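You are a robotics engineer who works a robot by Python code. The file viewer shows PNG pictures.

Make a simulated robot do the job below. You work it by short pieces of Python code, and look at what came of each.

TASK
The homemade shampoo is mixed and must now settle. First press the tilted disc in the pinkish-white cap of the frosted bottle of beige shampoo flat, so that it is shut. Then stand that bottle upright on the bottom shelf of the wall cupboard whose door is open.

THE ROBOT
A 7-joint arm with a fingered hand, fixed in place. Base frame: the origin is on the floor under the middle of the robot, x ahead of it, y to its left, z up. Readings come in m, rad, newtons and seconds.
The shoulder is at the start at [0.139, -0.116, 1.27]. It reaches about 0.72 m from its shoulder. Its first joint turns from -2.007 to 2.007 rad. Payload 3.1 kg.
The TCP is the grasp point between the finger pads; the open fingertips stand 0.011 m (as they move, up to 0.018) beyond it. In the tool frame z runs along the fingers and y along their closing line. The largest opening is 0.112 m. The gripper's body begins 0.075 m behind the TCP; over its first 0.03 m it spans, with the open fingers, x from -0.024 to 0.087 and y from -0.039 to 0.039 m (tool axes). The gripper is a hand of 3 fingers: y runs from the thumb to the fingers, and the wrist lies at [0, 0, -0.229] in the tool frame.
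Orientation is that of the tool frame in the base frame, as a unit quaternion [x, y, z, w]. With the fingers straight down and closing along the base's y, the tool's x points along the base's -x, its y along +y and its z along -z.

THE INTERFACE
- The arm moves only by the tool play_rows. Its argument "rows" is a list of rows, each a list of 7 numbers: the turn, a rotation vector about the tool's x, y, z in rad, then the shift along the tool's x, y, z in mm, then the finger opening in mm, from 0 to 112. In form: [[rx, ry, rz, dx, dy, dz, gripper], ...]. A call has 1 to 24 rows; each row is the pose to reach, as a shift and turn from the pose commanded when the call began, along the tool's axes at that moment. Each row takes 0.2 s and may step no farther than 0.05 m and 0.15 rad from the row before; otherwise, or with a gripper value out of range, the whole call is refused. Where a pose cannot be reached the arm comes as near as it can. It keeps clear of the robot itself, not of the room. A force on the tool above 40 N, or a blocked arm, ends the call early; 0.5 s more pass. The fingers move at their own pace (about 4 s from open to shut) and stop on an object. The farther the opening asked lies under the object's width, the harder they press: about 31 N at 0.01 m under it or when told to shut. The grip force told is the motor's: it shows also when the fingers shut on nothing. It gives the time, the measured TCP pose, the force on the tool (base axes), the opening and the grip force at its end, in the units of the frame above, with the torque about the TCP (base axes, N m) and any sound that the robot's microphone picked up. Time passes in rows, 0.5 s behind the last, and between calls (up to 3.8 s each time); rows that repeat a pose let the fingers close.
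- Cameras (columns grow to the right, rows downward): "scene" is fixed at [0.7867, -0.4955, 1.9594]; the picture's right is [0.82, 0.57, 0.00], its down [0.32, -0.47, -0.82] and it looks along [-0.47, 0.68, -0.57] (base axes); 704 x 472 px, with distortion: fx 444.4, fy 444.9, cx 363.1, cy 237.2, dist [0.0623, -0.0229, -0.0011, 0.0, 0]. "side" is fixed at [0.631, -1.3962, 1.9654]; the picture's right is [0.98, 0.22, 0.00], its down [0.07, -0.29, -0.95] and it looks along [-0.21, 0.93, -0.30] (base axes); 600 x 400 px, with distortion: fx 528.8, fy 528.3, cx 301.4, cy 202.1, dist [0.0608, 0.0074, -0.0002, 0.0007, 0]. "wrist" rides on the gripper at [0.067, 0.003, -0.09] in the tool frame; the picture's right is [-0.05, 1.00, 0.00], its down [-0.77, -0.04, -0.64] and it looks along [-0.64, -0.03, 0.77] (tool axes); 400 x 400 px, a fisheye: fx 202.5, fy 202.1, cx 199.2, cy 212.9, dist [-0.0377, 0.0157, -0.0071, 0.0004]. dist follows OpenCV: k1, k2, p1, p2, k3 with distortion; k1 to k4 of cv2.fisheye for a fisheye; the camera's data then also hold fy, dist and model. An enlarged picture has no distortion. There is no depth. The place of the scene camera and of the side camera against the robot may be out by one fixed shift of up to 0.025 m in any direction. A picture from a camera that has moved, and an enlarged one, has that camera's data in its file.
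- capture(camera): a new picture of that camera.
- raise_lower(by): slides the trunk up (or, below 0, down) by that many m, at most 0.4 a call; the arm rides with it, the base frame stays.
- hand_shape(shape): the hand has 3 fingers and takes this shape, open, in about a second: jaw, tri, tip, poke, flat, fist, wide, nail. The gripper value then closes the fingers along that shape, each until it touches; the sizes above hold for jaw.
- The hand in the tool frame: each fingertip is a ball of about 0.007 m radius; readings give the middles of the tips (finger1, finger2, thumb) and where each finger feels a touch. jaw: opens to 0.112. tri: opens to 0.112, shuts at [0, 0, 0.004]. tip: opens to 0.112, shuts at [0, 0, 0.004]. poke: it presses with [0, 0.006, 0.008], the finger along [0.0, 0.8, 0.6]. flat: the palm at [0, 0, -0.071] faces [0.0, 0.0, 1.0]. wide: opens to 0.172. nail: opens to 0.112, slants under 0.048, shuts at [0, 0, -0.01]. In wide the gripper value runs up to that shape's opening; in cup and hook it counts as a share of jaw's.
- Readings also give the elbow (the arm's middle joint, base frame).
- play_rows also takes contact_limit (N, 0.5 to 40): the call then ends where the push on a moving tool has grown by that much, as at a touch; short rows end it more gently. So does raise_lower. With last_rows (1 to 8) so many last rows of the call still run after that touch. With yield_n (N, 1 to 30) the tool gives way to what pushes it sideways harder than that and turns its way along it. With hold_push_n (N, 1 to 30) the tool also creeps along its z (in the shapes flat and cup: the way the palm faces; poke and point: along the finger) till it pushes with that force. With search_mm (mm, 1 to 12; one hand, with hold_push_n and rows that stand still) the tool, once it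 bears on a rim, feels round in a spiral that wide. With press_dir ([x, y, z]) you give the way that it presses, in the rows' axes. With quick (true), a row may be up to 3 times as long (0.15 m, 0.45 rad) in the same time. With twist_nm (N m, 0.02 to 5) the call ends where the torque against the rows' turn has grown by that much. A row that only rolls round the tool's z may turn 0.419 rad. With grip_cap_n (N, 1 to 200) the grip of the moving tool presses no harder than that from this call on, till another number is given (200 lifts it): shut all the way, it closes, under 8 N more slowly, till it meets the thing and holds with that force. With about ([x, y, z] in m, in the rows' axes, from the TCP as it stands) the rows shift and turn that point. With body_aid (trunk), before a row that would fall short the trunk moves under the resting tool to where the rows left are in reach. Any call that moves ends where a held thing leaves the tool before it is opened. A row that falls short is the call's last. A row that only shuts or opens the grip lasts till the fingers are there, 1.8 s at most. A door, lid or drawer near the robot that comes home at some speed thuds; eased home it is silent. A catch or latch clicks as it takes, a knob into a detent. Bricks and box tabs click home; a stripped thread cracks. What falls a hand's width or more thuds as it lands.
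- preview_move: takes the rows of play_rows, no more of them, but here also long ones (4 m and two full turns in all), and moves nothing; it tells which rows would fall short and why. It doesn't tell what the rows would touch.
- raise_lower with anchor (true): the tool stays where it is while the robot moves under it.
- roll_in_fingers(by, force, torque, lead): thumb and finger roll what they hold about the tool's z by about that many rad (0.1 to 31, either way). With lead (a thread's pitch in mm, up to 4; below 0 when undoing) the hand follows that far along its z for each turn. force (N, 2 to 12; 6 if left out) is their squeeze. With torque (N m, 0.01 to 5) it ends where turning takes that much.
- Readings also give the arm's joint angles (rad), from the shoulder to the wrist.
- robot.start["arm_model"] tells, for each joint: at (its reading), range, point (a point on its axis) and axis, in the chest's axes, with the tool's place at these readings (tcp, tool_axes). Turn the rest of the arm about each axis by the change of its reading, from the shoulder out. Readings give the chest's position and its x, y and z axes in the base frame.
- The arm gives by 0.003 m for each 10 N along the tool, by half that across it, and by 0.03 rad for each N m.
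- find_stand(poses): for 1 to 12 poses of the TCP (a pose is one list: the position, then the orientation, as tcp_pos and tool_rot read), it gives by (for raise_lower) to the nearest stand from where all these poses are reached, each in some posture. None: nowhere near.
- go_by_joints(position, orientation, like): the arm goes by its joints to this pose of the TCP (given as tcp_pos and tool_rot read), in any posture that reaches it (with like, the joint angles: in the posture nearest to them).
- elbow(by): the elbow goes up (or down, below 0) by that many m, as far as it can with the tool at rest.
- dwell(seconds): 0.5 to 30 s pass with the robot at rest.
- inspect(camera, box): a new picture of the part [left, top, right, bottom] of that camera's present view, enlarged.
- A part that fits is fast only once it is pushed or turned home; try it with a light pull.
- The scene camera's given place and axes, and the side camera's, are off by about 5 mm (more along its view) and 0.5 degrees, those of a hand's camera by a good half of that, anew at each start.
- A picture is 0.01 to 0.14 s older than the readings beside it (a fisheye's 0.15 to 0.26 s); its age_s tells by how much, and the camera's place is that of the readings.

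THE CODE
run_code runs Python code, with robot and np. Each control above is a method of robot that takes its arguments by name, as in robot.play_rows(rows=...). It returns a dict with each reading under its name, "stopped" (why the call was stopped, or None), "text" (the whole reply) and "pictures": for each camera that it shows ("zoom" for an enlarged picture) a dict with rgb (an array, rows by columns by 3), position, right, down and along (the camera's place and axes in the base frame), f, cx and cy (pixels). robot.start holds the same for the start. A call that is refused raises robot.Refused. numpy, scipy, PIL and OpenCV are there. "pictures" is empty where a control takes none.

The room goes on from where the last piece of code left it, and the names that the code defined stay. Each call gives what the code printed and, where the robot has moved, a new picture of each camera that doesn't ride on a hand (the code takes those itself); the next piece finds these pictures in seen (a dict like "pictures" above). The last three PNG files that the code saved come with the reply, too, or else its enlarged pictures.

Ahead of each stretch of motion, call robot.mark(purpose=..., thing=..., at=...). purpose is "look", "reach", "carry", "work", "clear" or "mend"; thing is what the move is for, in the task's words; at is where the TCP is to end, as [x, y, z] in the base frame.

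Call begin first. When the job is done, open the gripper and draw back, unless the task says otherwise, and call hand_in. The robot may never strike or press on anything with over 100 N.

Request:
begin()

```text
The code runs in /workdir/runs/start0.
t: 0.0
tcp_pos: [0.4972, -0.1552, 1.2452]
tool_rot: [0.0, 1.0, 0.0, -0.001]
force: [0.6, 0.0, 0.2]
torque: [0.03, -0.01, 0.0]
finger_gap: 0.1118
grasp_force: 0.1
shape: jaw
fingertips: [[0.0099, 0.0611, 0.005], [-0.0102, 0.062, 0.0046], [-0.0004, -0.0623, 0.0044]]
joint angles: [0.974, -0.866, 0.436, 1.346, 0.0, 1.358, -1.679]
elbow: [0.2648, -0.127, 1.4918]
trunk travel left (down, up): [-0.867, 0.123]
chest position: [0.0006, 0.0004, 1.29]
chest axes: [[1.0, 0.0, -0.0012], [0.0, 1.0, 0.0002], [0.0012, -0.0002, 1.0]]
at 0 s; pictures: scene, side
```

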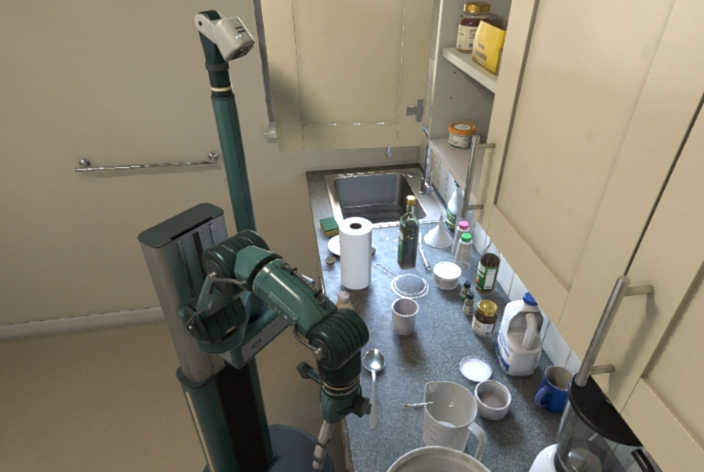

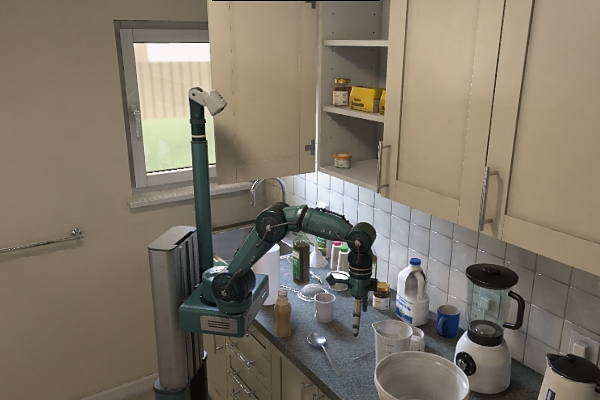

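```python
print({k:v for k,v in robot.start.items() if k not in('pictures',)})
for k,p in robot.start['pictures'].items(): print(k,{a:b for a,b in p.items() if a!='rgb'})
from PIL import Image
def sv(p,n): Image.fromarray(p['rgb']).save(n)
z1=robot.inspect(camera='side',box=[250,275,320,345])['pictures']['zoom']
z2=robot.inspect(camera='scene',box=[305,265,385,345])['pictures']['zoom']
w0=robot.capture(camera='wrist')['pictures']['wrist']
sv(z1,'a.png');sv(z2,'b.png');Image.fromarray(w0['rgb']).resize((1000,1000),Image.LANCZOS).save('c.png')
for p in (z1,z2,w0): print(p['rgb'].shape,{a:b for a,b in p.items() if a!='rgb'})
```

```text
{'stopped': None, 'text': 't: 0.0\ntcp_pos: [0.4972, -0.1552, 1.2452]\ntool_rot: [0.0, 1.0, 0.0, -0.001]\nforce: [0.6, 0.0, 0.2]\ntorque: [0.03, -0.01, 0.0]\nfinger_gap: 0.1118\ngrasp_force: 0.1\nshape: jaw\nfingertips: [[0.0099, 0.0611, 0.005], [-0.0102, 0.062, 0.0046], [-0.0004, -0.0623, 0.0044]]\njoint angles: [0.974, -0.866, 0.436, 1.346, 0.0, 1.358, -1.679]\nelbow: [0.2648, -0.127, 1.4918]\ntrunk travel left (down, up): [-0.867, 0.123]\nchest position: [0.0006, 0.0004, 1.29]\nchest axes: [[1.0, 0.0, -0.0012], [0.0, 1.0, 0.0002], [0.0012, -0.0002, 1.0]]', 't': 0.0, 'tcp_pos': [0.4972, -0.1552, 1.2452], 'tool_rot': [0.0, 1.0, 0.0, -0.001], 'force': [0.6, 0.0, 0.2], 'torque': [0.03, -0.01, 0.0], 'finger_gap': 0.1118, 'grasp_force': 0.1, 'shape': 'jaw', 'fingertips': [[0.0099, 0.0611, 0.005], [-0.0102, 0.062, 0.0046], [-0.0004, -0.0623, 0.0044]], 'joint angles': [0.974, -0.866, 0.436, 1.346, 0.0, 1.358, -1.679], 'elbow': [0.2648, -0.127, 1.4918], 'trunk travel left (down, up)': [-0.867, 0.123], 'chest position': [0.0006, 0.0004, 1.29], 'chest axes': [[1.0, 0.0, -0.0012], [0.0, 1.0, 0.0002], [0.0012, -0.0002, 1.0]], 'arm_model': {'at': [0.97424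, -0.86551, 0.43633, 1.34635, -0.00052, 1.35874, -1.67883], 'range': [[-1.95477, 1.95477], [-2.35619, 2.35619], [-0.31416, 2.70526], [0.03491, 2.56563], [-2.86234, 2.86234], [-2.00713, 2.00713], [-3.00197, 3.00197]], 'point': [[0.0585, 0.0003, -0.0998], [0.1371, -0.1155, -0.0197], [0.137, -0.1155, 0.0003], [0.2658, -0.1296, 0.1998], [0.3435, -0.1381, 0.2173], [0.4936, -0.1545, 0.185], [0.4937, -0.1545, 0.115]], 'axis': [[0.0012, -0.0002, -1.0], [0.0012, -0.0002, -1.0], [0.1086, 0.9941, -0.0001], [0.1086, 0.9941, -0.0001], [0.9721, -0.1062, -0.209], [0.1085, 0.9941, -0.0005], [0.0015, -0.0007, -1.0]], 'slides': [False, False, False, False, False, False, False], 'tcp': [0.494, -0.1546, -0.0438], 'tool_axes': [[-1.0, 0.0008, -0.0015], [0.0008, 1.0, -0.0007], [0.0015, -0.0007, -1.0]]}}
scene {'position': array([ 0.7867, -0.4955,  1.9594]), 'right': array([0.8212, 0.5707, 0.    ]), 'down': array([ 0.3245, -0.4669, -0.8227]), 'along': array([-0.4695,  0.6755, -0.5685]), 'f': 444.4, 'cx': 363.1, 'cy': 237.2, 'fy': 444.9, 'dist': array([ 0.0623, -0.0229, -0.0011,  0.    ,  0.    ]), 'model': 'radial', 'age_s': 0.07}
wrist {'position': array([ 0.4286, -0.1524,  1.3351]), 'right': array([ 0.0474,  0.9989, -0.    ]), 'down': array([ 0.7708, -0.0365,  0.6361]), 'along': array([ 0.6354, -0.0301, -0.7716]), 'f': 202.5, 'cx': 199.2, 'cy': 212.9, 'fy': 202.1, 'dist': array([-0.0377,  0.0157, -0.0071,  0.0004]), 'model': 'fisheye', 'age_s': 0.217}
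side {'position': array([ 0.631 , -1.3962,  1.9654]), 'right': array([0.9754, 0.2205, 0.    ]), 'down': array([ 0.0657, -0.2907, -0.9546]), 'along': array([-0.2105,  0.9311, -0.298 ]), 'f': 528.8, 'cx': 301.4, 'cy': 202.1, 'fy': 528.3, 'dist': array([ 0.0608,  0.0074, -0.0002,  0.0007,  0.    ]), 'model': 'radial', 'age_s': 0.079}
(396, 600, 3) {'position': array([ 0.631 , -1.3962,  1.9654]), 'right': array([0.9754, 0.2205, 0.    ]), 'down': array([ 0.0657, -0.2907, -0.9546]), 'along': array([-0.2105,  0.9311, -0.298 ]), 'f': 3007.9, 'cx': 393.1, 'cy': -414.7, 'age_s': 0.079}
(474, 704, 3) {'position': array([ 0.7867, -0.4955,  1.9594]), 'right': array([0.8212, 0.5707, 0.    ]), 'down': array([ 0.3245, -0.4669, -0.8227]), 'along': array([-0.4695,  0.6755, -0.5685]), 'f': 2642.7, 'cx': 459.3, 'cy': -165.0, 'age_s': 0.07}
(400, 400, 3) {'position': array([ 0.4286, -0.1524,  1.3351]), 'right': array([ 0.0474,  0.9989, -0.    ]), 'down': array([ 0.7708, -0.0365,  0.6361]), 'along': array([ 0.6354, -0.0301, -0.7716]), 'f': 202.5, 'cx': 199.2, 'cy': 212.9, 'fy': 202.1, 'dist': array([-0.0377,  0.0157, -0.0071,  0.0004]), 'model': 'fisheye', 'age_s': 0.217}
at 0 s; pictures: a.png, b.png, c.png
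```

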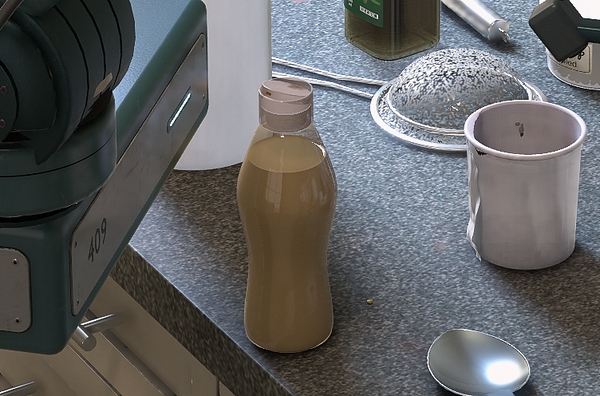

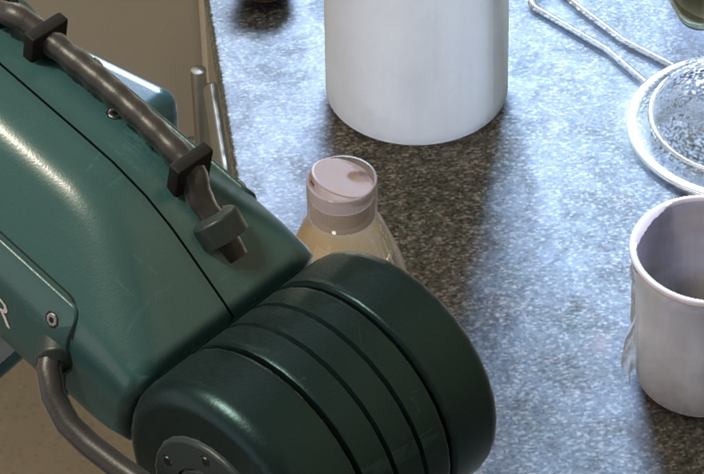

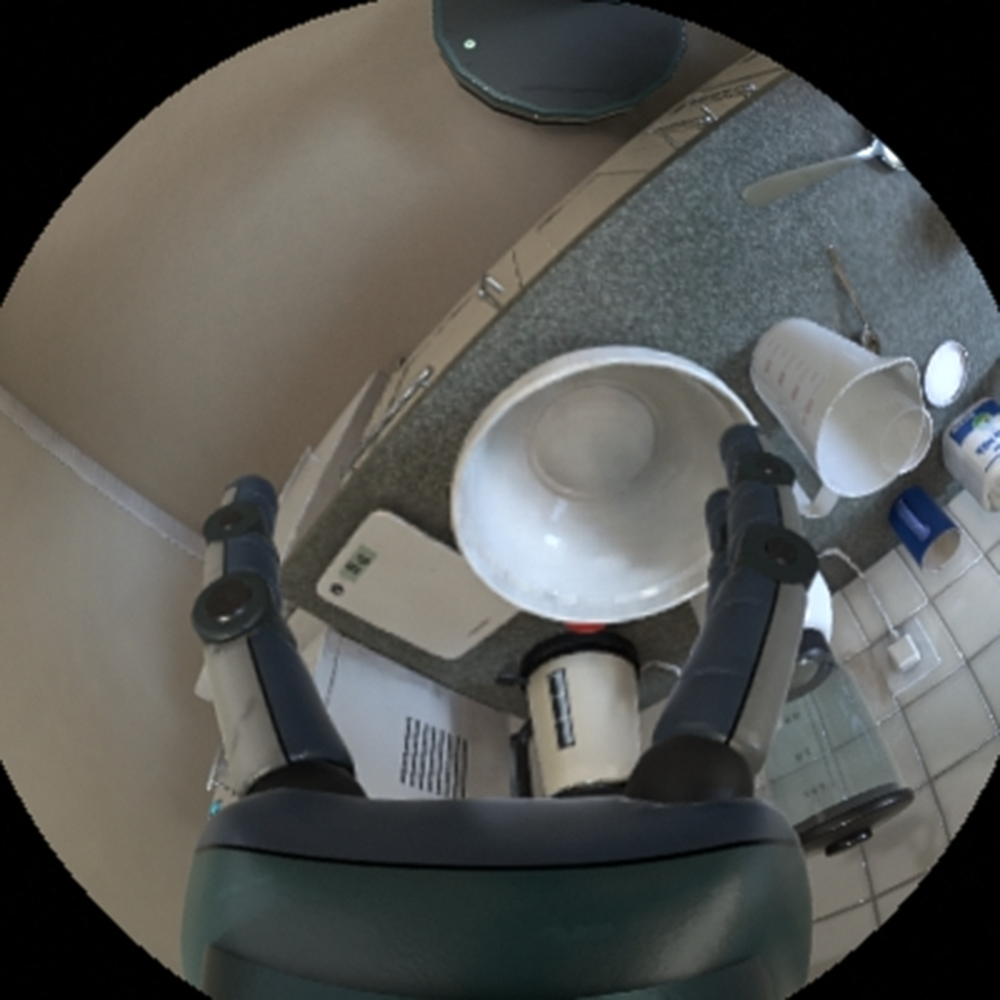

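```python
import cv2
from scipy.spatial.transform import Rotation as R, Slerp
def ray(p,u,v):
    fy=p.get('fy',p['f']); K=np.array([[p['f'],0,p['cx']],[0,fy,p['cy']],[0,0,1.]])
    pt=np.array([[[u,v]]],float)
    if p.get('model')=='fisheye': n=cv2.fisheye.undistortPoints(pt,K,np.array(p['dist'],float))[0,0]
    elif 'dist' in p and p['dist'] is not None: n=cv2.undistortPoints(pt,K,np.array(p['dist'],float))[0,0]
    else: n=[(u-p['cx'])/p['f'],(v-p['cy'])/fy]
    d=n[0]*np.array(p['right'])+n[1]*np.array(p['down'])+np.array(p['along'])
    return np.array(p['position']),d/np.linalg.norm(d)
def proj(p,X):
    X=np.atleast_2d(np.array(X,float))-p['position']
    c=np.stack([X@p['right'],X@p['down'],X@p['along']],1)
    fy=p.get('fy',p['f']); K=np.array([[p['f'],0,p['cx']],[0,fy,p['cy']],[0,0,1.]])
    if p.get('model')=='fisheye': return cv2.fisheye.projectPoints(c[:,None,:],np.zeros(3),np.zeros(3),K,np.array(p['dist'],float))[0][:,0]
    return cv2.projectPoints(c,np.zeros(3),np.zeros(3),K,np.array(p.get('dist',np.zeros(5)),float))[0][:,0]
def tri(*rs):
    A=np.zeros((3,3));b=np.zeros(3)
    for o,d in rs:
        M=np.eye(3)-np.outer(d,d);A+=M;b+=M@o
    X=np.linalg.solve(A,b)
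    return X,[round(float(np.linalg.norm(np.cross(X-o,d))),4) for o,d in rs]
def onz(r,z):
    o,d=r;return o+d*(z-o[2])/d[2]
np.set_printoptions(precision=4,suppress=True,linewidth=150)
print(tri(ray(z1,286,91),ray(z2,343,179)))
def crop(p,box,s,n):
    Image.fromarray(p['rgb']).crop(box).resize(((box[2]-box[0])*s,(box[3]-box[1])*s),Image.BICUBIC).save(n)
crop(z1,(236,60,336,160),9,'a.png');crop(z2,(293,140,393,240),9,'b.png')
z3=robot.inspect(camera='side',box=[290,70,420,210])['pictures']['zoom']
crop(z3,(0,0,600,396),2,'c.png');print({a:b for a,b in z3.items() if a!='rgb'})
```

```text
(array([0.1891, 0.2623, 1.0936]), [0.0031, 0.0031])
{'position': array([ 0.631 , -1.3962,  1.9654]), 'right': array([0.9754, 0.2205, 0.    ]), 'down': array([ 0.0657, -0.2907, -0.9546]), 'along': array([-0.2105,  0.9311, -0.298 ]), 'f': 1498.7, 'cx': 148.5, 'cy': 373.2, 'age_s': 0.079}
at 0 s; pictures: a.png, b.png, c.png
```

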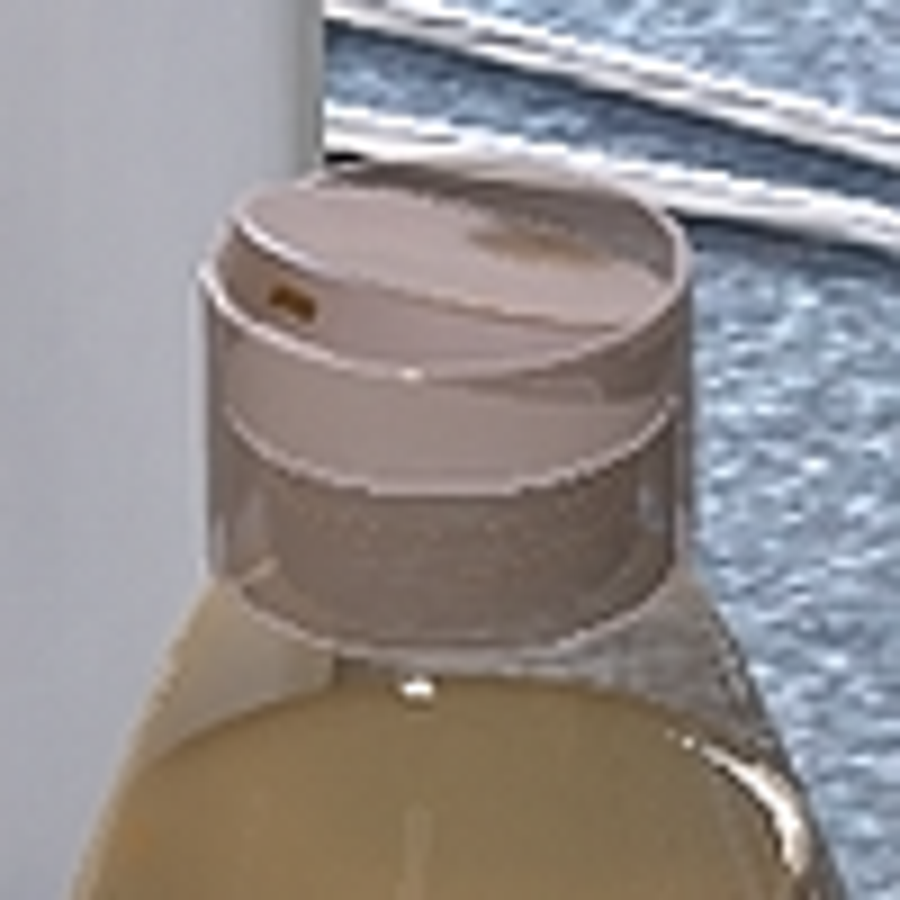

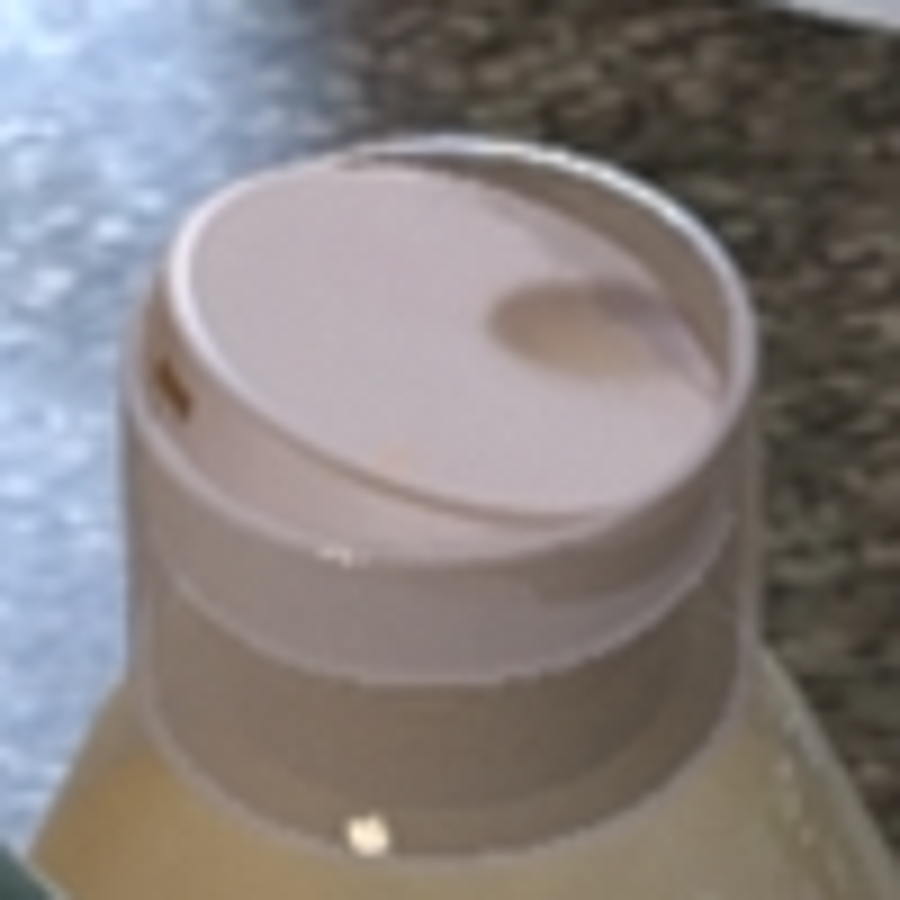

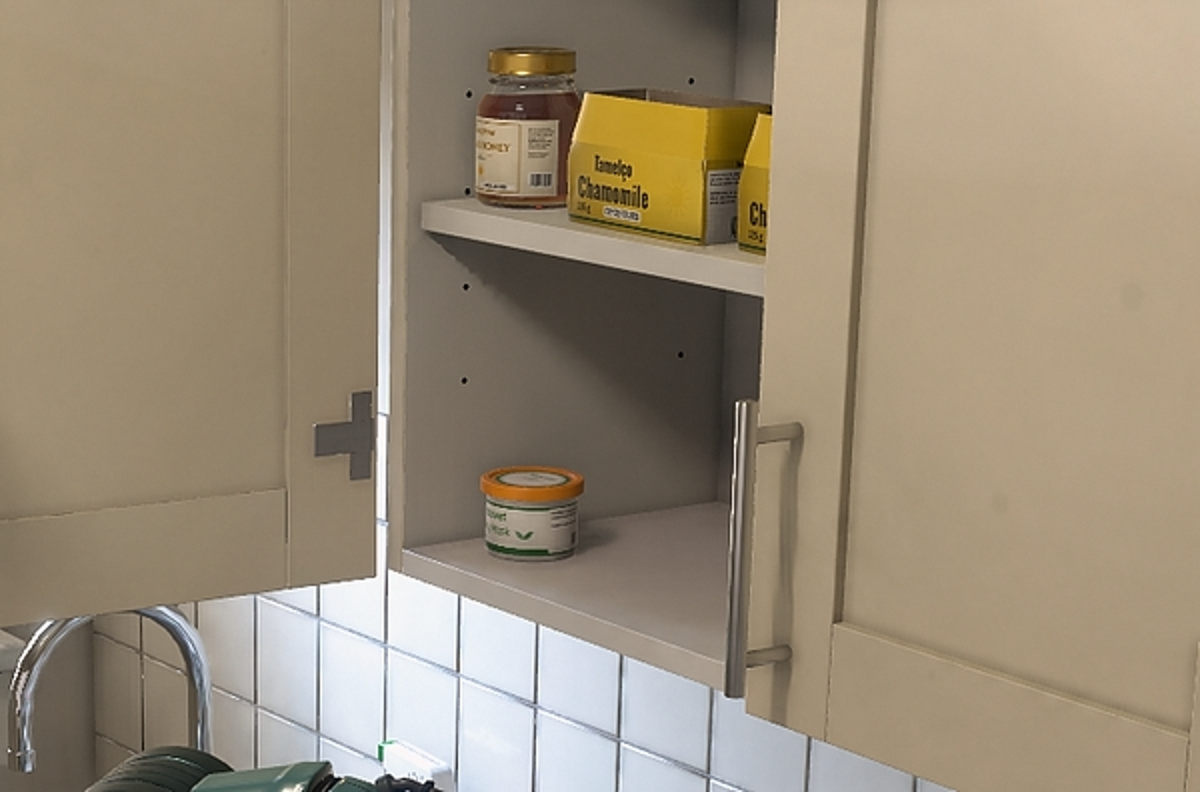

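```python
z4=robot.inspect(camera='scene',box=[390,20,530,230])['pictures']['zoom']
crop(z4,(0,0,704,474),2,'a.png');print({a:b for a,b in z4.items() if a!='rgb'})
z5=robot.inspect(camera='side',box=[320,265,400,345])['pictures']['zoom']
crop(z5,(0,0,600,396),2,'b.png')
z6=robot.inspect(camera='scene',box=[280,350,400,472])['pictures']['zoom']
crop(z6,(0,0,704,474),2,'c.png')
```

```text
{'position': array([ 0.7867, -0.4955,  1.9594]), 'right': array([0.8212, 0.5707, 0.    ]), 'down': array([ 0.3245, -0.4669, -0.8227]), 'along': array([-0.4695,  0.6755, -0.5685]), 'f': 1018.2, 'cx': 131.9, 'cy': 489.7, 'age_s': 0.07}
at 0 s; pictures: a.png, b.png, c.png
```

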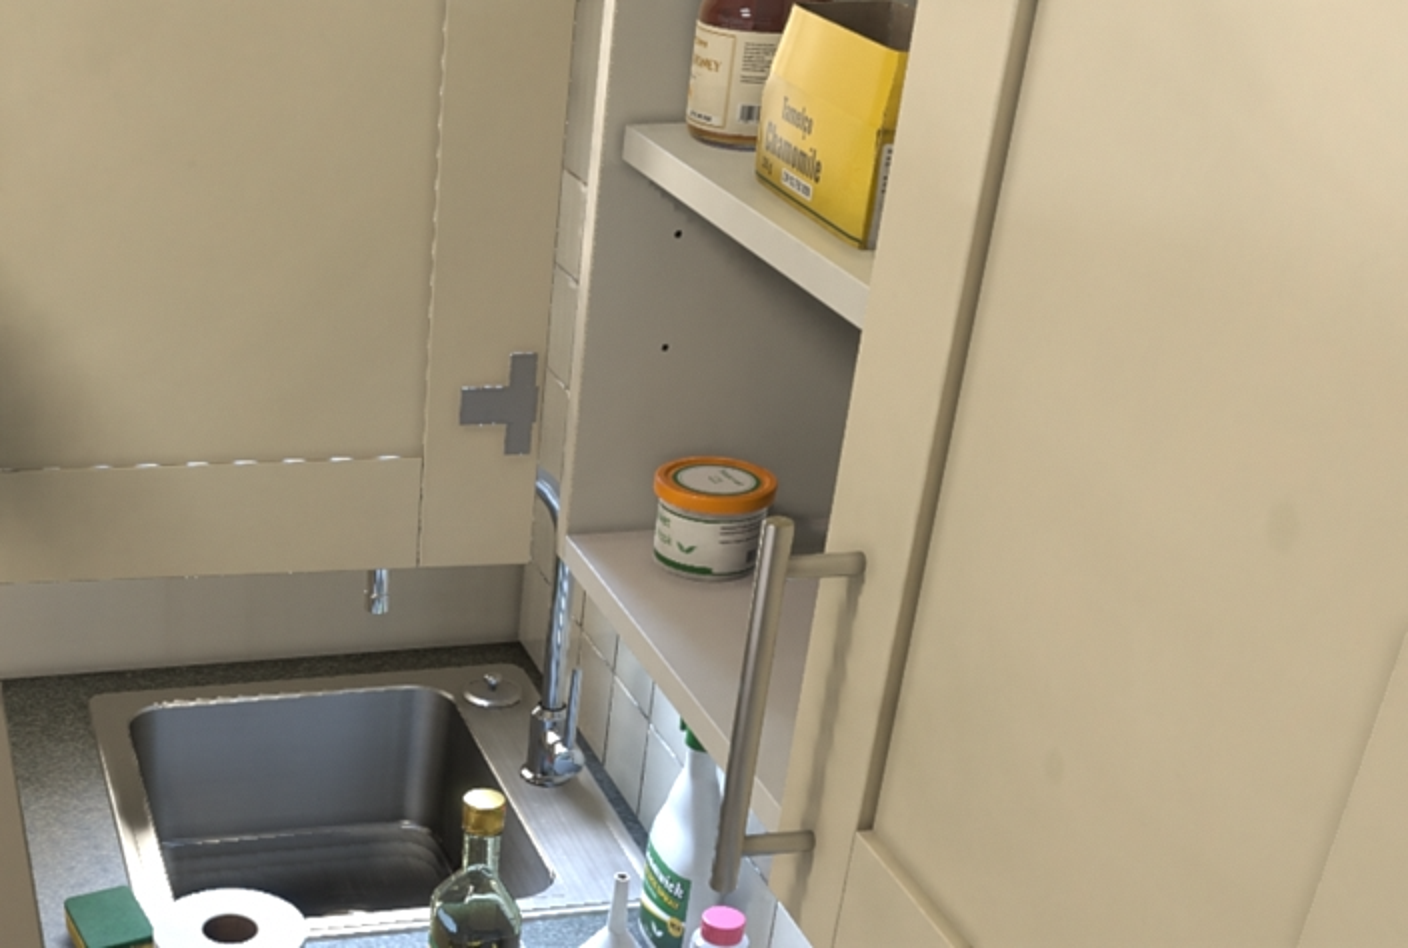

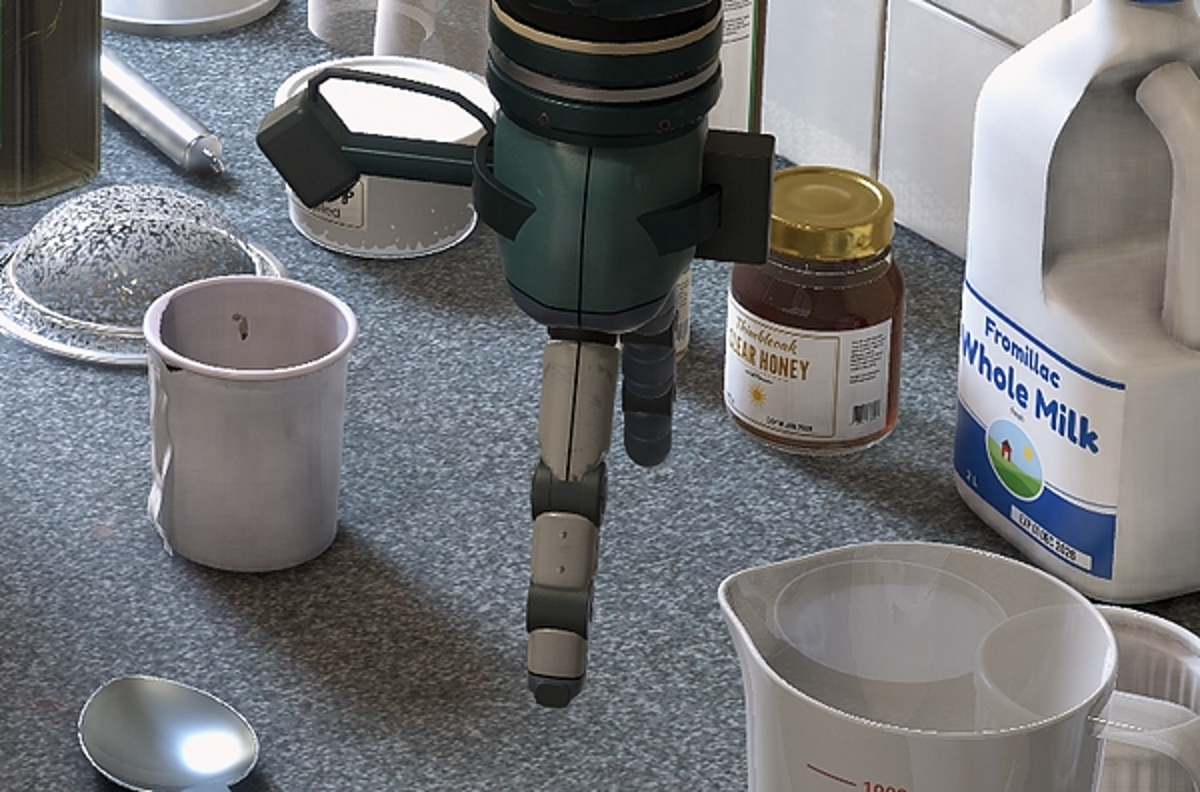

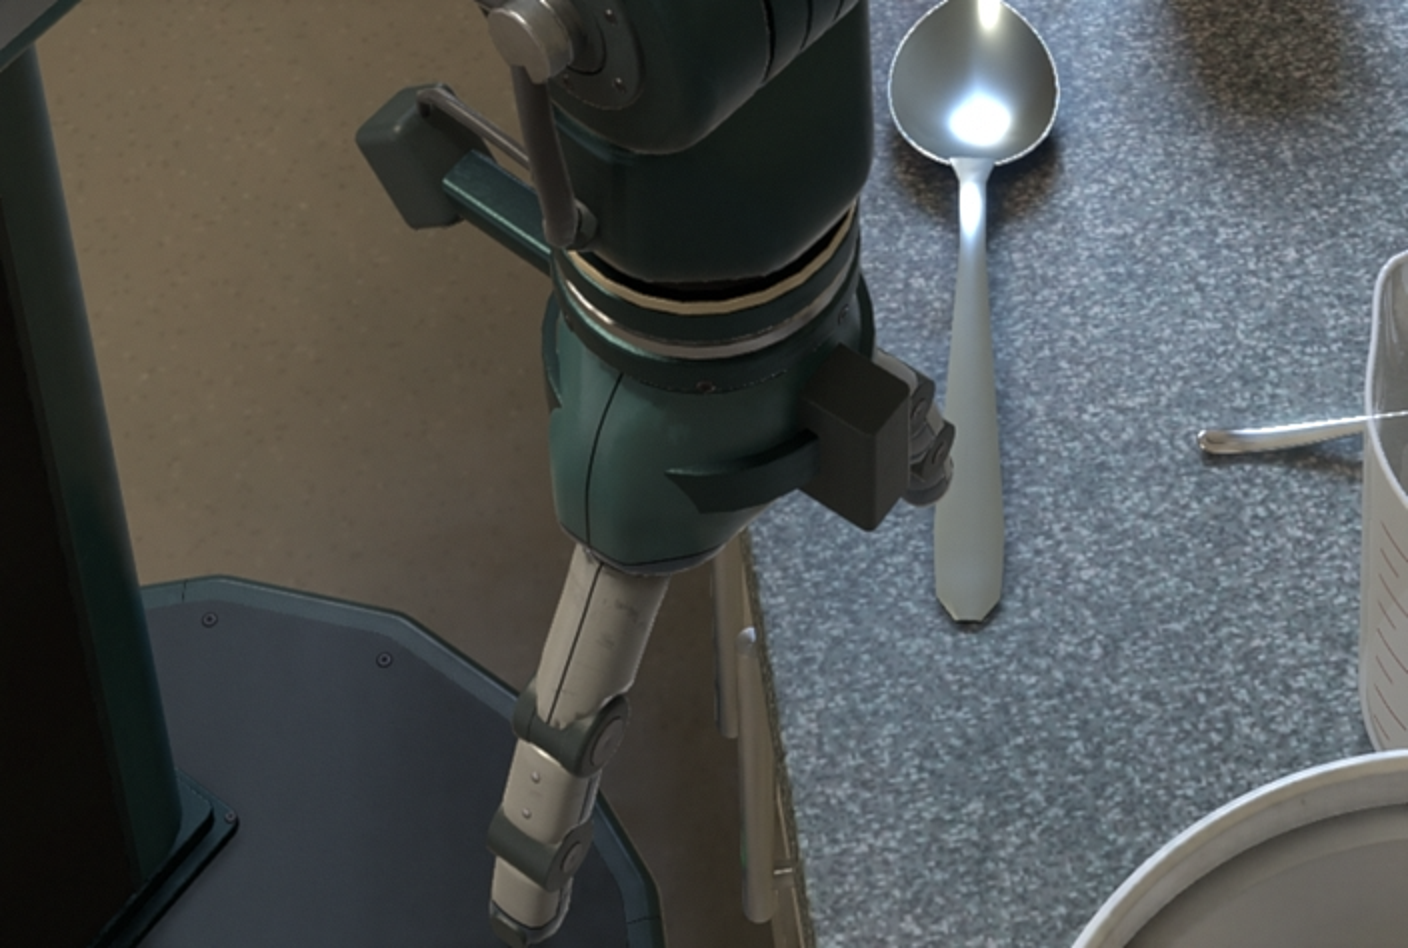

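```python
S=robot.start
tcp=np.array(S['tcp_pos']);Rt=R.from_quat(S['tool_rot'])
tips=tcp+Rt.apply(S['fingertips']);print(tips)
print('side',proj(z5,tips)*2,'scene',proj(z6,tips)*2)
def T(pa,a,pb,b,s=2): return tri(ray(pa,(a[0]+.5)/s-.5,(a[1]+.5)/s-.5),ray(pb,(b[0]+.5)/s-.5,(b[1]+.5)/s-.5))
print('thumb',T(z5,(553,688),z6,(525,918)))
for n,a,b in [('shelf fl corner',(404,549),(567,535)),('upper shelf top',(422,203),(626,126)),('upper shelf bot',(422,229),(623,160)),('tub top',(532,479),(716,479)),('handle top',(745,402),(779,522)),('handle bot',(735,694),(722,885)),('door corner',(376,577),(531,563)),('hole',(464,380),(665,347)),('handle mount',(798,432),(861,563)),('panel corner',(835,624),(860,832))]:
    print(n,T(z3,a,z4,b))
sc=S['pictures']['scene'];sd=S['pictures']['side']
crop(sc,(0,0,704,472),2,'a.png');crop(sd,(0,0,600,400),2,'b.png')
```

```text
[[ 0.4873 -0.0941  1.2402]
 [ 0.5074 -0.0932  1.2406]
 [ 0.4976 -0.2175  1.2408]]
side [[548.7573 472.275 ]
 [621.6054 477.4998]
 [527.7734 709.271 ]] scene [[813.9272 429.9935]
 [887.174  469.9655]
 [506.3199 881.4942]]
thumb (array([ 0.5067, -0.2242,  1.2508]), [0.0026, 0.0026])
shelf fl corner (array([0.2609, 0.584 , 1.4763]), [0.0041, 0.0041])
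upper shelf top (array([0.2659, 0.6039, 1.7104]), [0.0039, 0.0039])
upper shelf bot (array([0.2665, 0.6025, 1.693 ]), [0.0041, 0.0041])
tub top (array([0.3468, 0.5973, 1.5267]), [0.0043, 0.0043])
handle top (array([0.5132, 0.2542, 1.6513]), [0.0034, 0.0034])
handle bot (array([0.5161, 0.2429, 1.4874]), [0.0031, 0.0031])
door corner (array([0.2439, 0.5717, 1.4583]), [0.0043, 0.0043])
hole (array([0.2936, 0.6254, 1.5875]), [0.0043, 0.0043])
handle mount (array([0.5414, 0.2785, 1.6316]), [0.0028, 0.0028])
panel corner (array([0.5696, 0.2483, 1.5299]), [0.0034, 0.0034])
at 0 s; pictures: a.png, b.png
```

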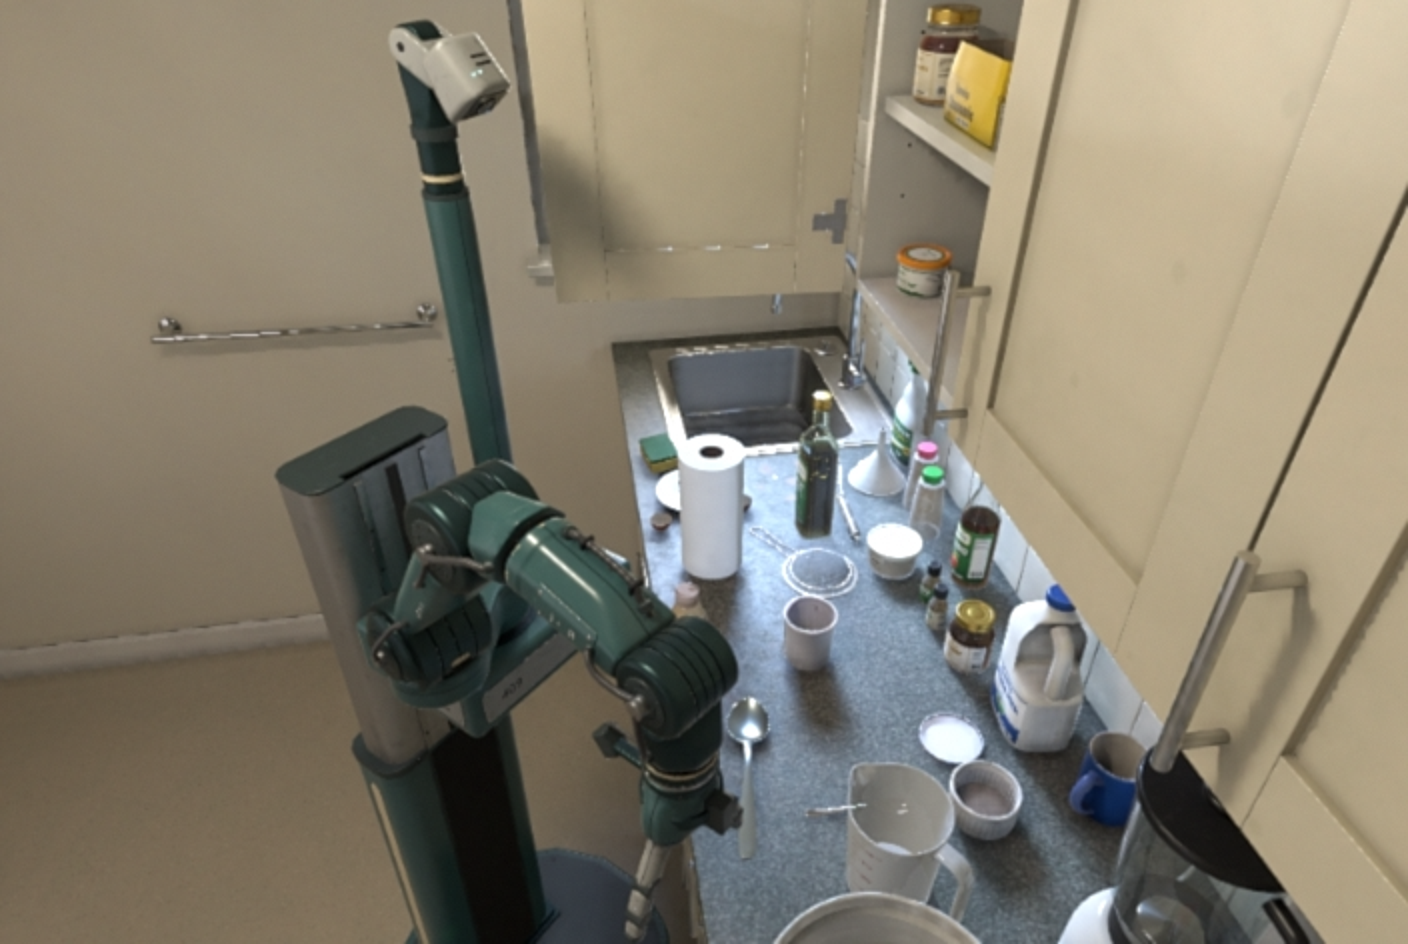

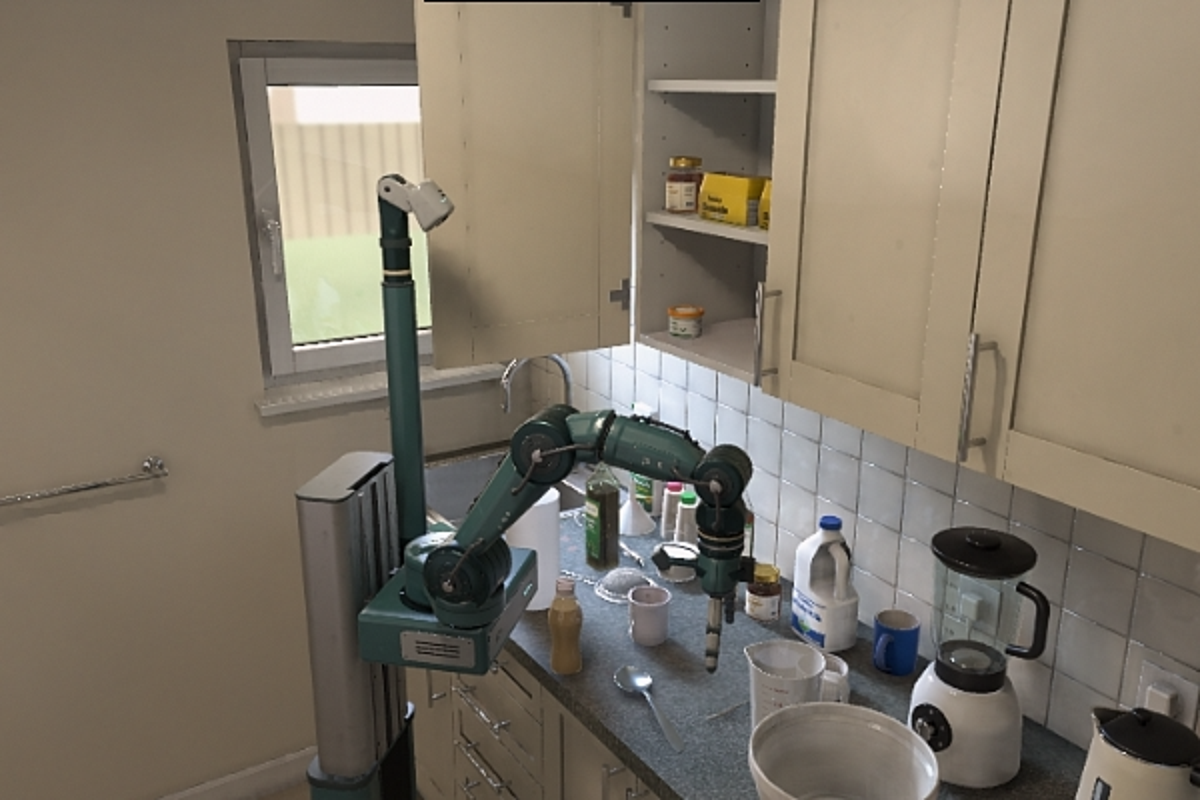

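```python
for n,a,b in [('door free corner',(436,369),(558,302)),('cup top',(649,595),(810,613)),('spoon bowl',(633,679),(748,720)),('spoon end',(679,750),(747,857)),('honey top',(765,571),(974,612)),('milk cap',(830,521),(1062,595)),('head',(392,186),(400,45)),('handle2 top',(975,334),(1248,556)),('handle2 bot',(962,461),(1161,768)),('chest fr bottom',(485,674),(474,738)),('jug spout',(745,648),(852,768))]:
    print(n,T(sd,a,sc,b))
# bottle profile
c=np.array([0.1891,0.2623,1.0936])
im=cv2.resize(z1['rgb'],None,fx=3,fy=3,interpolation=cv2.INTER_CUBIC)
def circ(im,p,c,r,s,col=(255,0,0),off=(0,0)):
    a=np.linspace(0,2*np.pi,60);P=np.array(c)+r*np.stack([np.cos(a),np.sin(a),0*a],1)
    uv=(proj(p,P)-np.array(off)+.5)*s-.5
    cv2.polylines(im,[np.round(uv*8).astype(np.int32)],True,col,1,cv2.LINE_AA,3)
for dz,r in [(0,.017),(-.02,.017),(-.06,.0315),(-.12,.027),(-.17,.028)]:
    circ(im,z1,c+[0,0,dz],r,3)
Image.fromarray(im[150:1150,500:1300]).save('a.png')
z7=robot.inspect(camera='scene',box=[290,190,440,400])['pictures']['zoom']
crop(z7,(0,0,704,474),2,'b.png')
z8=robot.inspect(camera='side',box=[160,230,380,380])['pictures']['zoom']
crop(z8,(0,0,600,396),2,'c.png')
```

```text
door free corner (array([-0.059 ,  0.3126,  1.4604]), [0.0041, 0.0041])
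cup top (array([0.3176, 0.3984, 1.0144]), [0.0038, 0.0038])
spoon bowl (array([0.32  , 0.2271, 0.938 ]), [0.0025, 0.0025])
spoon end (array([0.4306, 0.0563, 0.9273]), [0.0044, 0.0044])
honey top (array([0.5252, 0.5302, 1.0256]), [0.0026, 0.0026])
milk cap (array([0.6445, 0.4668, 1.1709]), [0.004, 0.004])
head (array([-0.0406,  0.1262,  1.8003]), [0.0022, 0.0022])
handle2 top (array([ 0.7994, -0.0371,  1.6542]), [0.003, 0.003])
handle2 bot (array([ 0.8001, -0.0449,  1.489 ]), [0.0036, 0.0036])
chest fr bottom (array([ 0.1636, -0.1073,  1.1284]), [0.0012, 0.0012])
jug spout (array([0.5212, 0.1425, 1.0742]), [0.0031, 0.0031])
at 0 s; pictures: a.png, b.png, c.png
```

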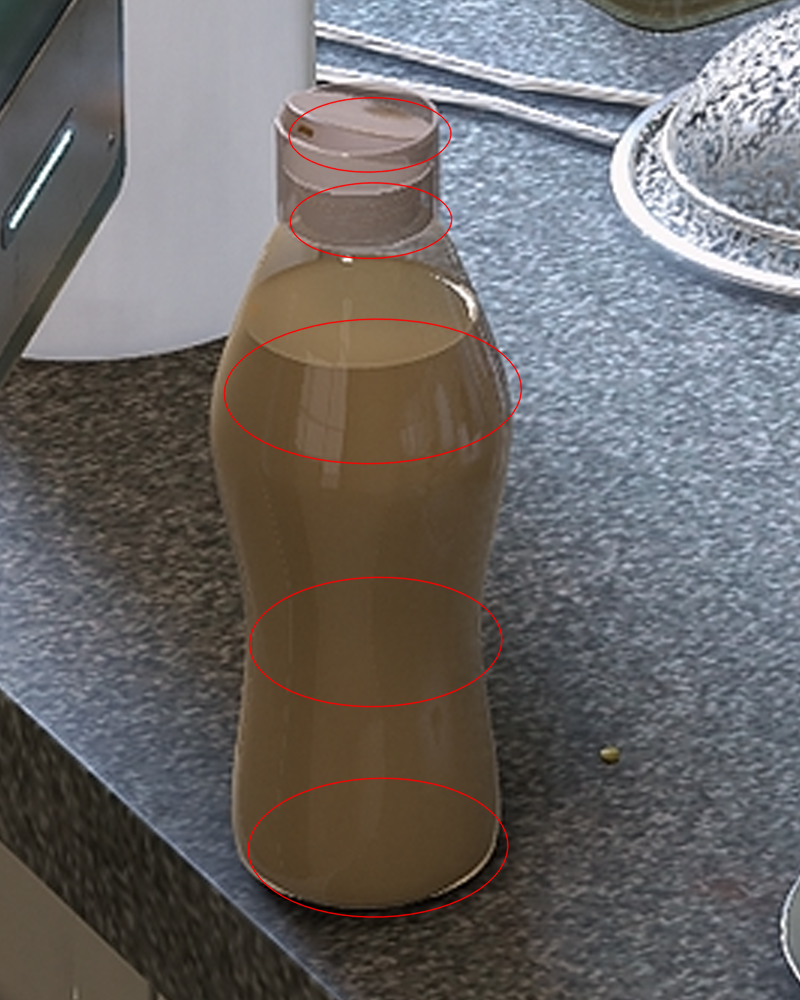

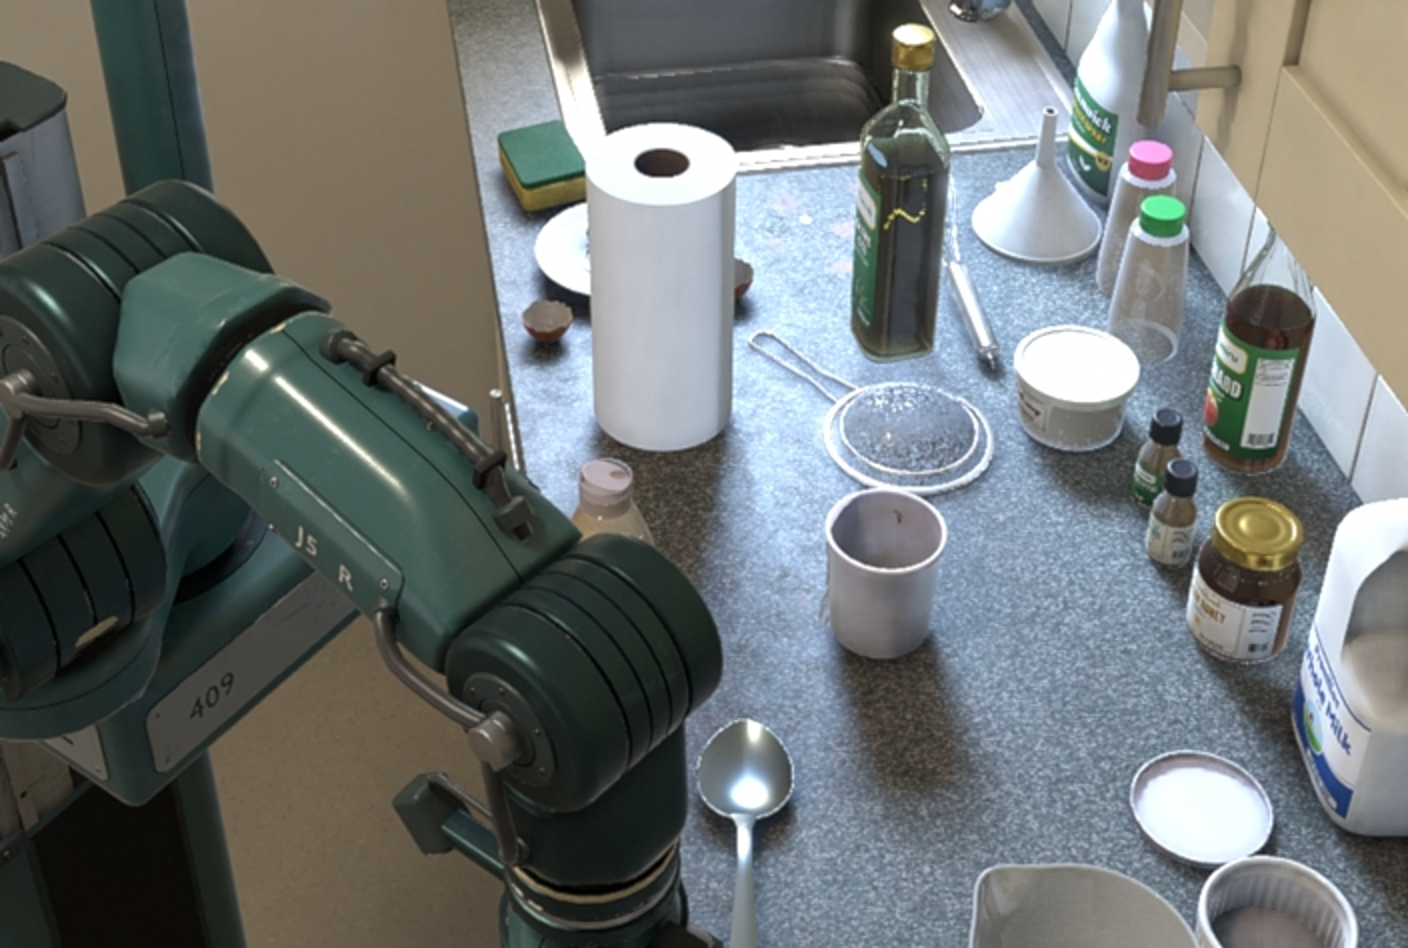

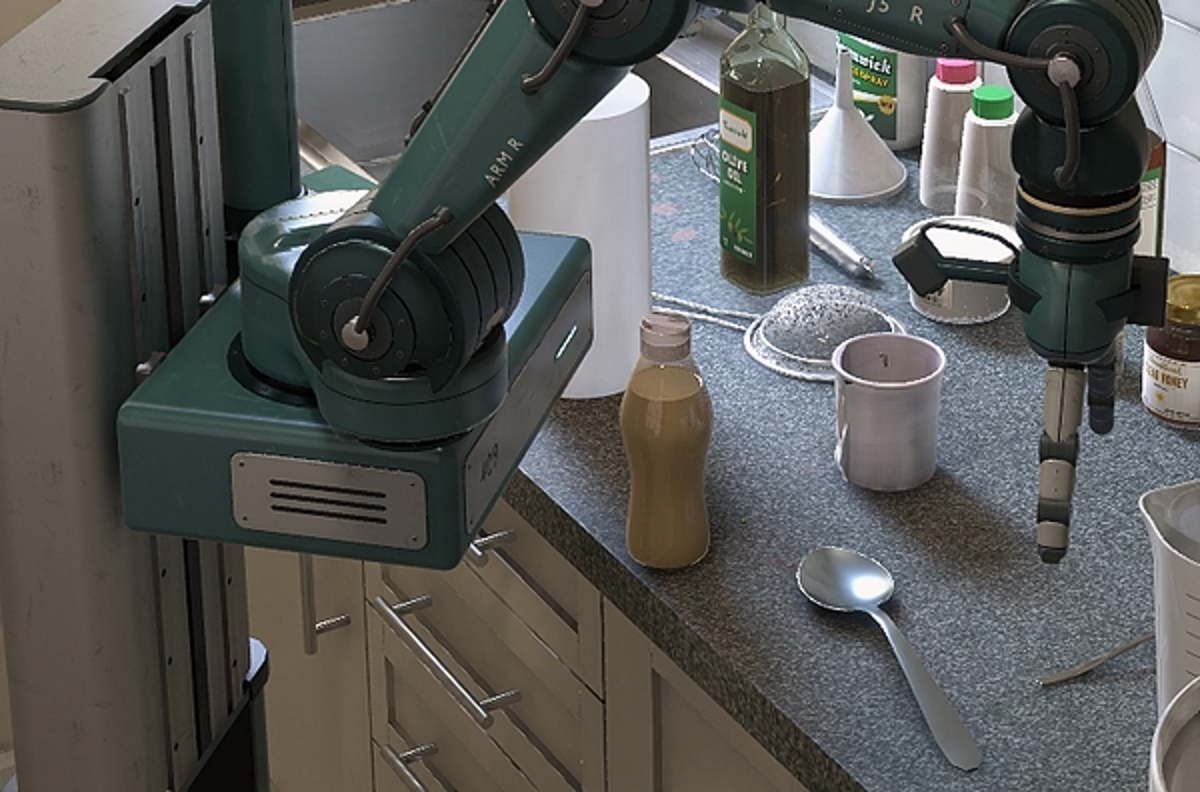

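```python
from scipy.optimize import least_squares
am=S['arm_model']
def fk(q,chest=np.array([0.0006,0.0004,1.29])):
    Rm=np.eye(3);t=np.zeros(3);pts=[]
    for i in range(7):
        a=np.array(am['axis'][i]);a/=np.linalg.norm(a);p=np.array(am['point'][i])
        pts.append(Rm@p+t+chest)
        Ri=R.from_rotvec(a*(q[i]-am['at'][i])).as_matrix()
        t=t+Rm@(p-Ri@p);Rm=Rm@Ri
    return Rm@np.array(am['tcp'])+t+chest,R.from_matrix(Rm@np.array(am['tool_axes']).T),np.array(pts)
rg=np.array(am['range'])
def ik(p,r,q0,chest=np.array([0.0006,0.0004,1.29])):
    def f(q):
        P,Rr,_=fk(q,chest);return np.r_[(P-p)*10,(Rr*r.inv()).as_rotvec()*2,(q-q0)*0.02]
    s=least_squares(f,np.clip(q0,rg[:,0]+1e-3,rg[:,1]-1e-3),bounds=(rg[:,0],rg[:,1]));return s.x,np.linalg.norm(s.fun[:6])
def ori(head,tilt):
    h=np.radians(head);t=np.radians(tilt)
    z=np.array([np.cos(h)*np.cos(t),np.sin(h)*np.cos(t),-np.sin(t)]);x=np.array([np.cos(h)*np.sin(t),np.sin(h)*np.sin(t),np.cos(t)])
    return R.from_matrix(np.stack([x,np.cross(z,x),z],1))
print('towel',onz(ray(z7,331,205),0.923),T(z8,(570,93),z7,(661,162)))
print('edge',onz(ray(z8,260,234),.923),onz(ray(z8,430,395),.923))
print('oil top',T(sd,(603,440),sc,(822,396)), onz(ray(z7,447,165),.923))
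B=np.array([0.18,0.269,1.084])
for hd in (110,120,135):
  print('heading',hd)
  q=np.array(S['joint angles']);p0=tcp;r0=Rt
  g=ori(hd,15);G=B+[0,0,-.11]
  for n,p,r in [('above',B+[0,0,.05],ori(hd,90)),('press',B,ori(hd,90)),('pre',G-g.apply([0,0,.08]),g),('grasp',G,g),('lift',np.array([.25,.28,1.25]),ori(100,15)),('front',np.array([.35,.37,1.55]),ori(60,15)),('place',np.array([.44,.5,1.53]),ori(55,15))]:
    sl=Slerp([0,1],R.concatenate([r0,r]));m=0
    for s in np.linspace(0,1,12)[1:]:
        q,e=ik(p0+(p-p0)*s,sl(s),q);m=max(m,e)
    p0,r0=p,r;P=fk(q)[2];print(n,q.round(2),round(m,3),'elbow',P[3].round(2),'wrist',P[5].round(2))
```

```text
towel [0.0651 0.4964 0.923 ] (array([0.0478, 0.5179, 1.1454]), [0.0051, 0.0051])
edge [0.0531 0.3461 0.923 ] [0.3679 0.0258 0.923 ]
oil top (array([0.1665, 0.6731, 1.2197]), [0.0062, 0.0062]) [0.1641 0.6905 0.923 ]
heading 110
above [ 0.36 -1.97  0.43  1.88  0.    0.83  1.25] 0.0 elbow [0.19 0.08 1.49] wrist [0.18 0.27 1.36]
press [ 0.38 -1.98  0.56  1.91  0.    0.66  1.25] 0.0 elbow [0.18 0.1  1.47] wrist [0.18 0.27 1.31]
pre [ 1.57 -2.1   1.46  1.74  1.76  1.32 -1.63] 0.002 elbow [ 0.26 -0.02  1.28] wrist [ 0.28 -0.01  1.05]
grasp [ 1.45 -2.29  1.56  1.59  2.06  1.31 -1.57] 0.0 elbow [0.23 0.04 1.26] wrist [0.26 0.06 1.03]
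lift [ 1.54 -2.27  0.52  2.02  1.89  1.05 -0.98] 0.0 elbow [ 0.17 -0.04  1.48] wrist [0.29 0.06 1.31]
front [ 1.07 -2.28  0.4   0.79 -0.26  0.66  1.82] 0.002 elbow [ 0.17 -0.01  1.49] wrist [0.24 0.18 1.61]
place [ 0.15 -1.39  0.67  0.41 -0.38  0.8   1.92] 0.0 elbow [0.25 0.14 1.45] wrist [0.31 0.32 1.59]
heading 120
above [ 0.37 -1.97  0.43  1.88  0.    0.83  1.08] 0.0 elbow [0.19 0.08 1.49] wrist [0.18 0.27 1.36]
press [ 0.38 -1.98  0.57  1.91  0.    0.66  1.07] 0.0 elbow [0.18 0.1  1.47] wrist [0.18 0.27 1.31]
pre [ 1.55 -2.06  1.5   1.48  1.52  1.31 -1.41] 0.001 elbow [ 0.27 -0.02  1.27] wrist [0.33 0.01 1.05]
grasp [ 1.45 -2.24  1.59  1.39  1.79  1.27 -1.41] 0.0 elbow [0.24 0.03 1.25] wrist [0.29 0.08 1.03]
lift [ 1.66 -2.35  0.56  1.95  1.84  1.06 -0.94] 0.0 elbow [ 0.16 -0.04  1.47] wrist [0.29 0.06 1.31]
front [ 1.07 -2.28  0.4   0.79 -0.26  0.66  1.82] 0.002 elbow [ 0.17 -0.01  1.49] wrist [0.24 0.18 1.61]
place [ 0.15 -1.39  0.67  0.41 -0.38  0.8   1.92] 0.0 elbow [0.25 0.14 1.45] wrist [0.31 0.32 1.59]
heading 135
above [ 0.37 -1.97  0.43  1.88  0.    0.83  0.81] 0.0 elbow [0.19 0.08 1.49] wrist [0.18 0.27 1.36]
press [ 0.39 -1.98  0.57  1.91  0.    0.66  0.81] 0.0 elbow [0.18 0.1  1.47] wrist [0.18 0.27 1.31]
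pre [ 1.15 -1.74  1.54  1.32  1.32  1.37 -1.29] 0.0 elbow [0.31 0.01 1.26] wrist [0.39 0.06 1.05]
grasp [ 1.08 -1.92  1.61  1.31  1.57  1.3  -1.34] 0.0 elbow [0.28 0.05 1.25] wrist [0.34 0.11 1.03]
lift [ 1.54 -2.27  0.52  2.02  1.89  1.05 -0.98] 0.0 elbow [ 0.17 -0.04  1.48] wrist [0.29 0.06 1.31]
front [ 1.07 -2.28  0.4   0.79 -0.26  0.66  1.82] 0.002 elbow [ 0.17 -0.01  1.49] wrist [0.24 0.18 1.61]
place [ 0.15 -1.39  0.67  0.41 -0.38  0.8   1.92] 0.0 elbow [0.25 0.14 1.45] wrist [0.31 0.32 1.59]
at 0 s; pictures: none, as the robot has not moved
```

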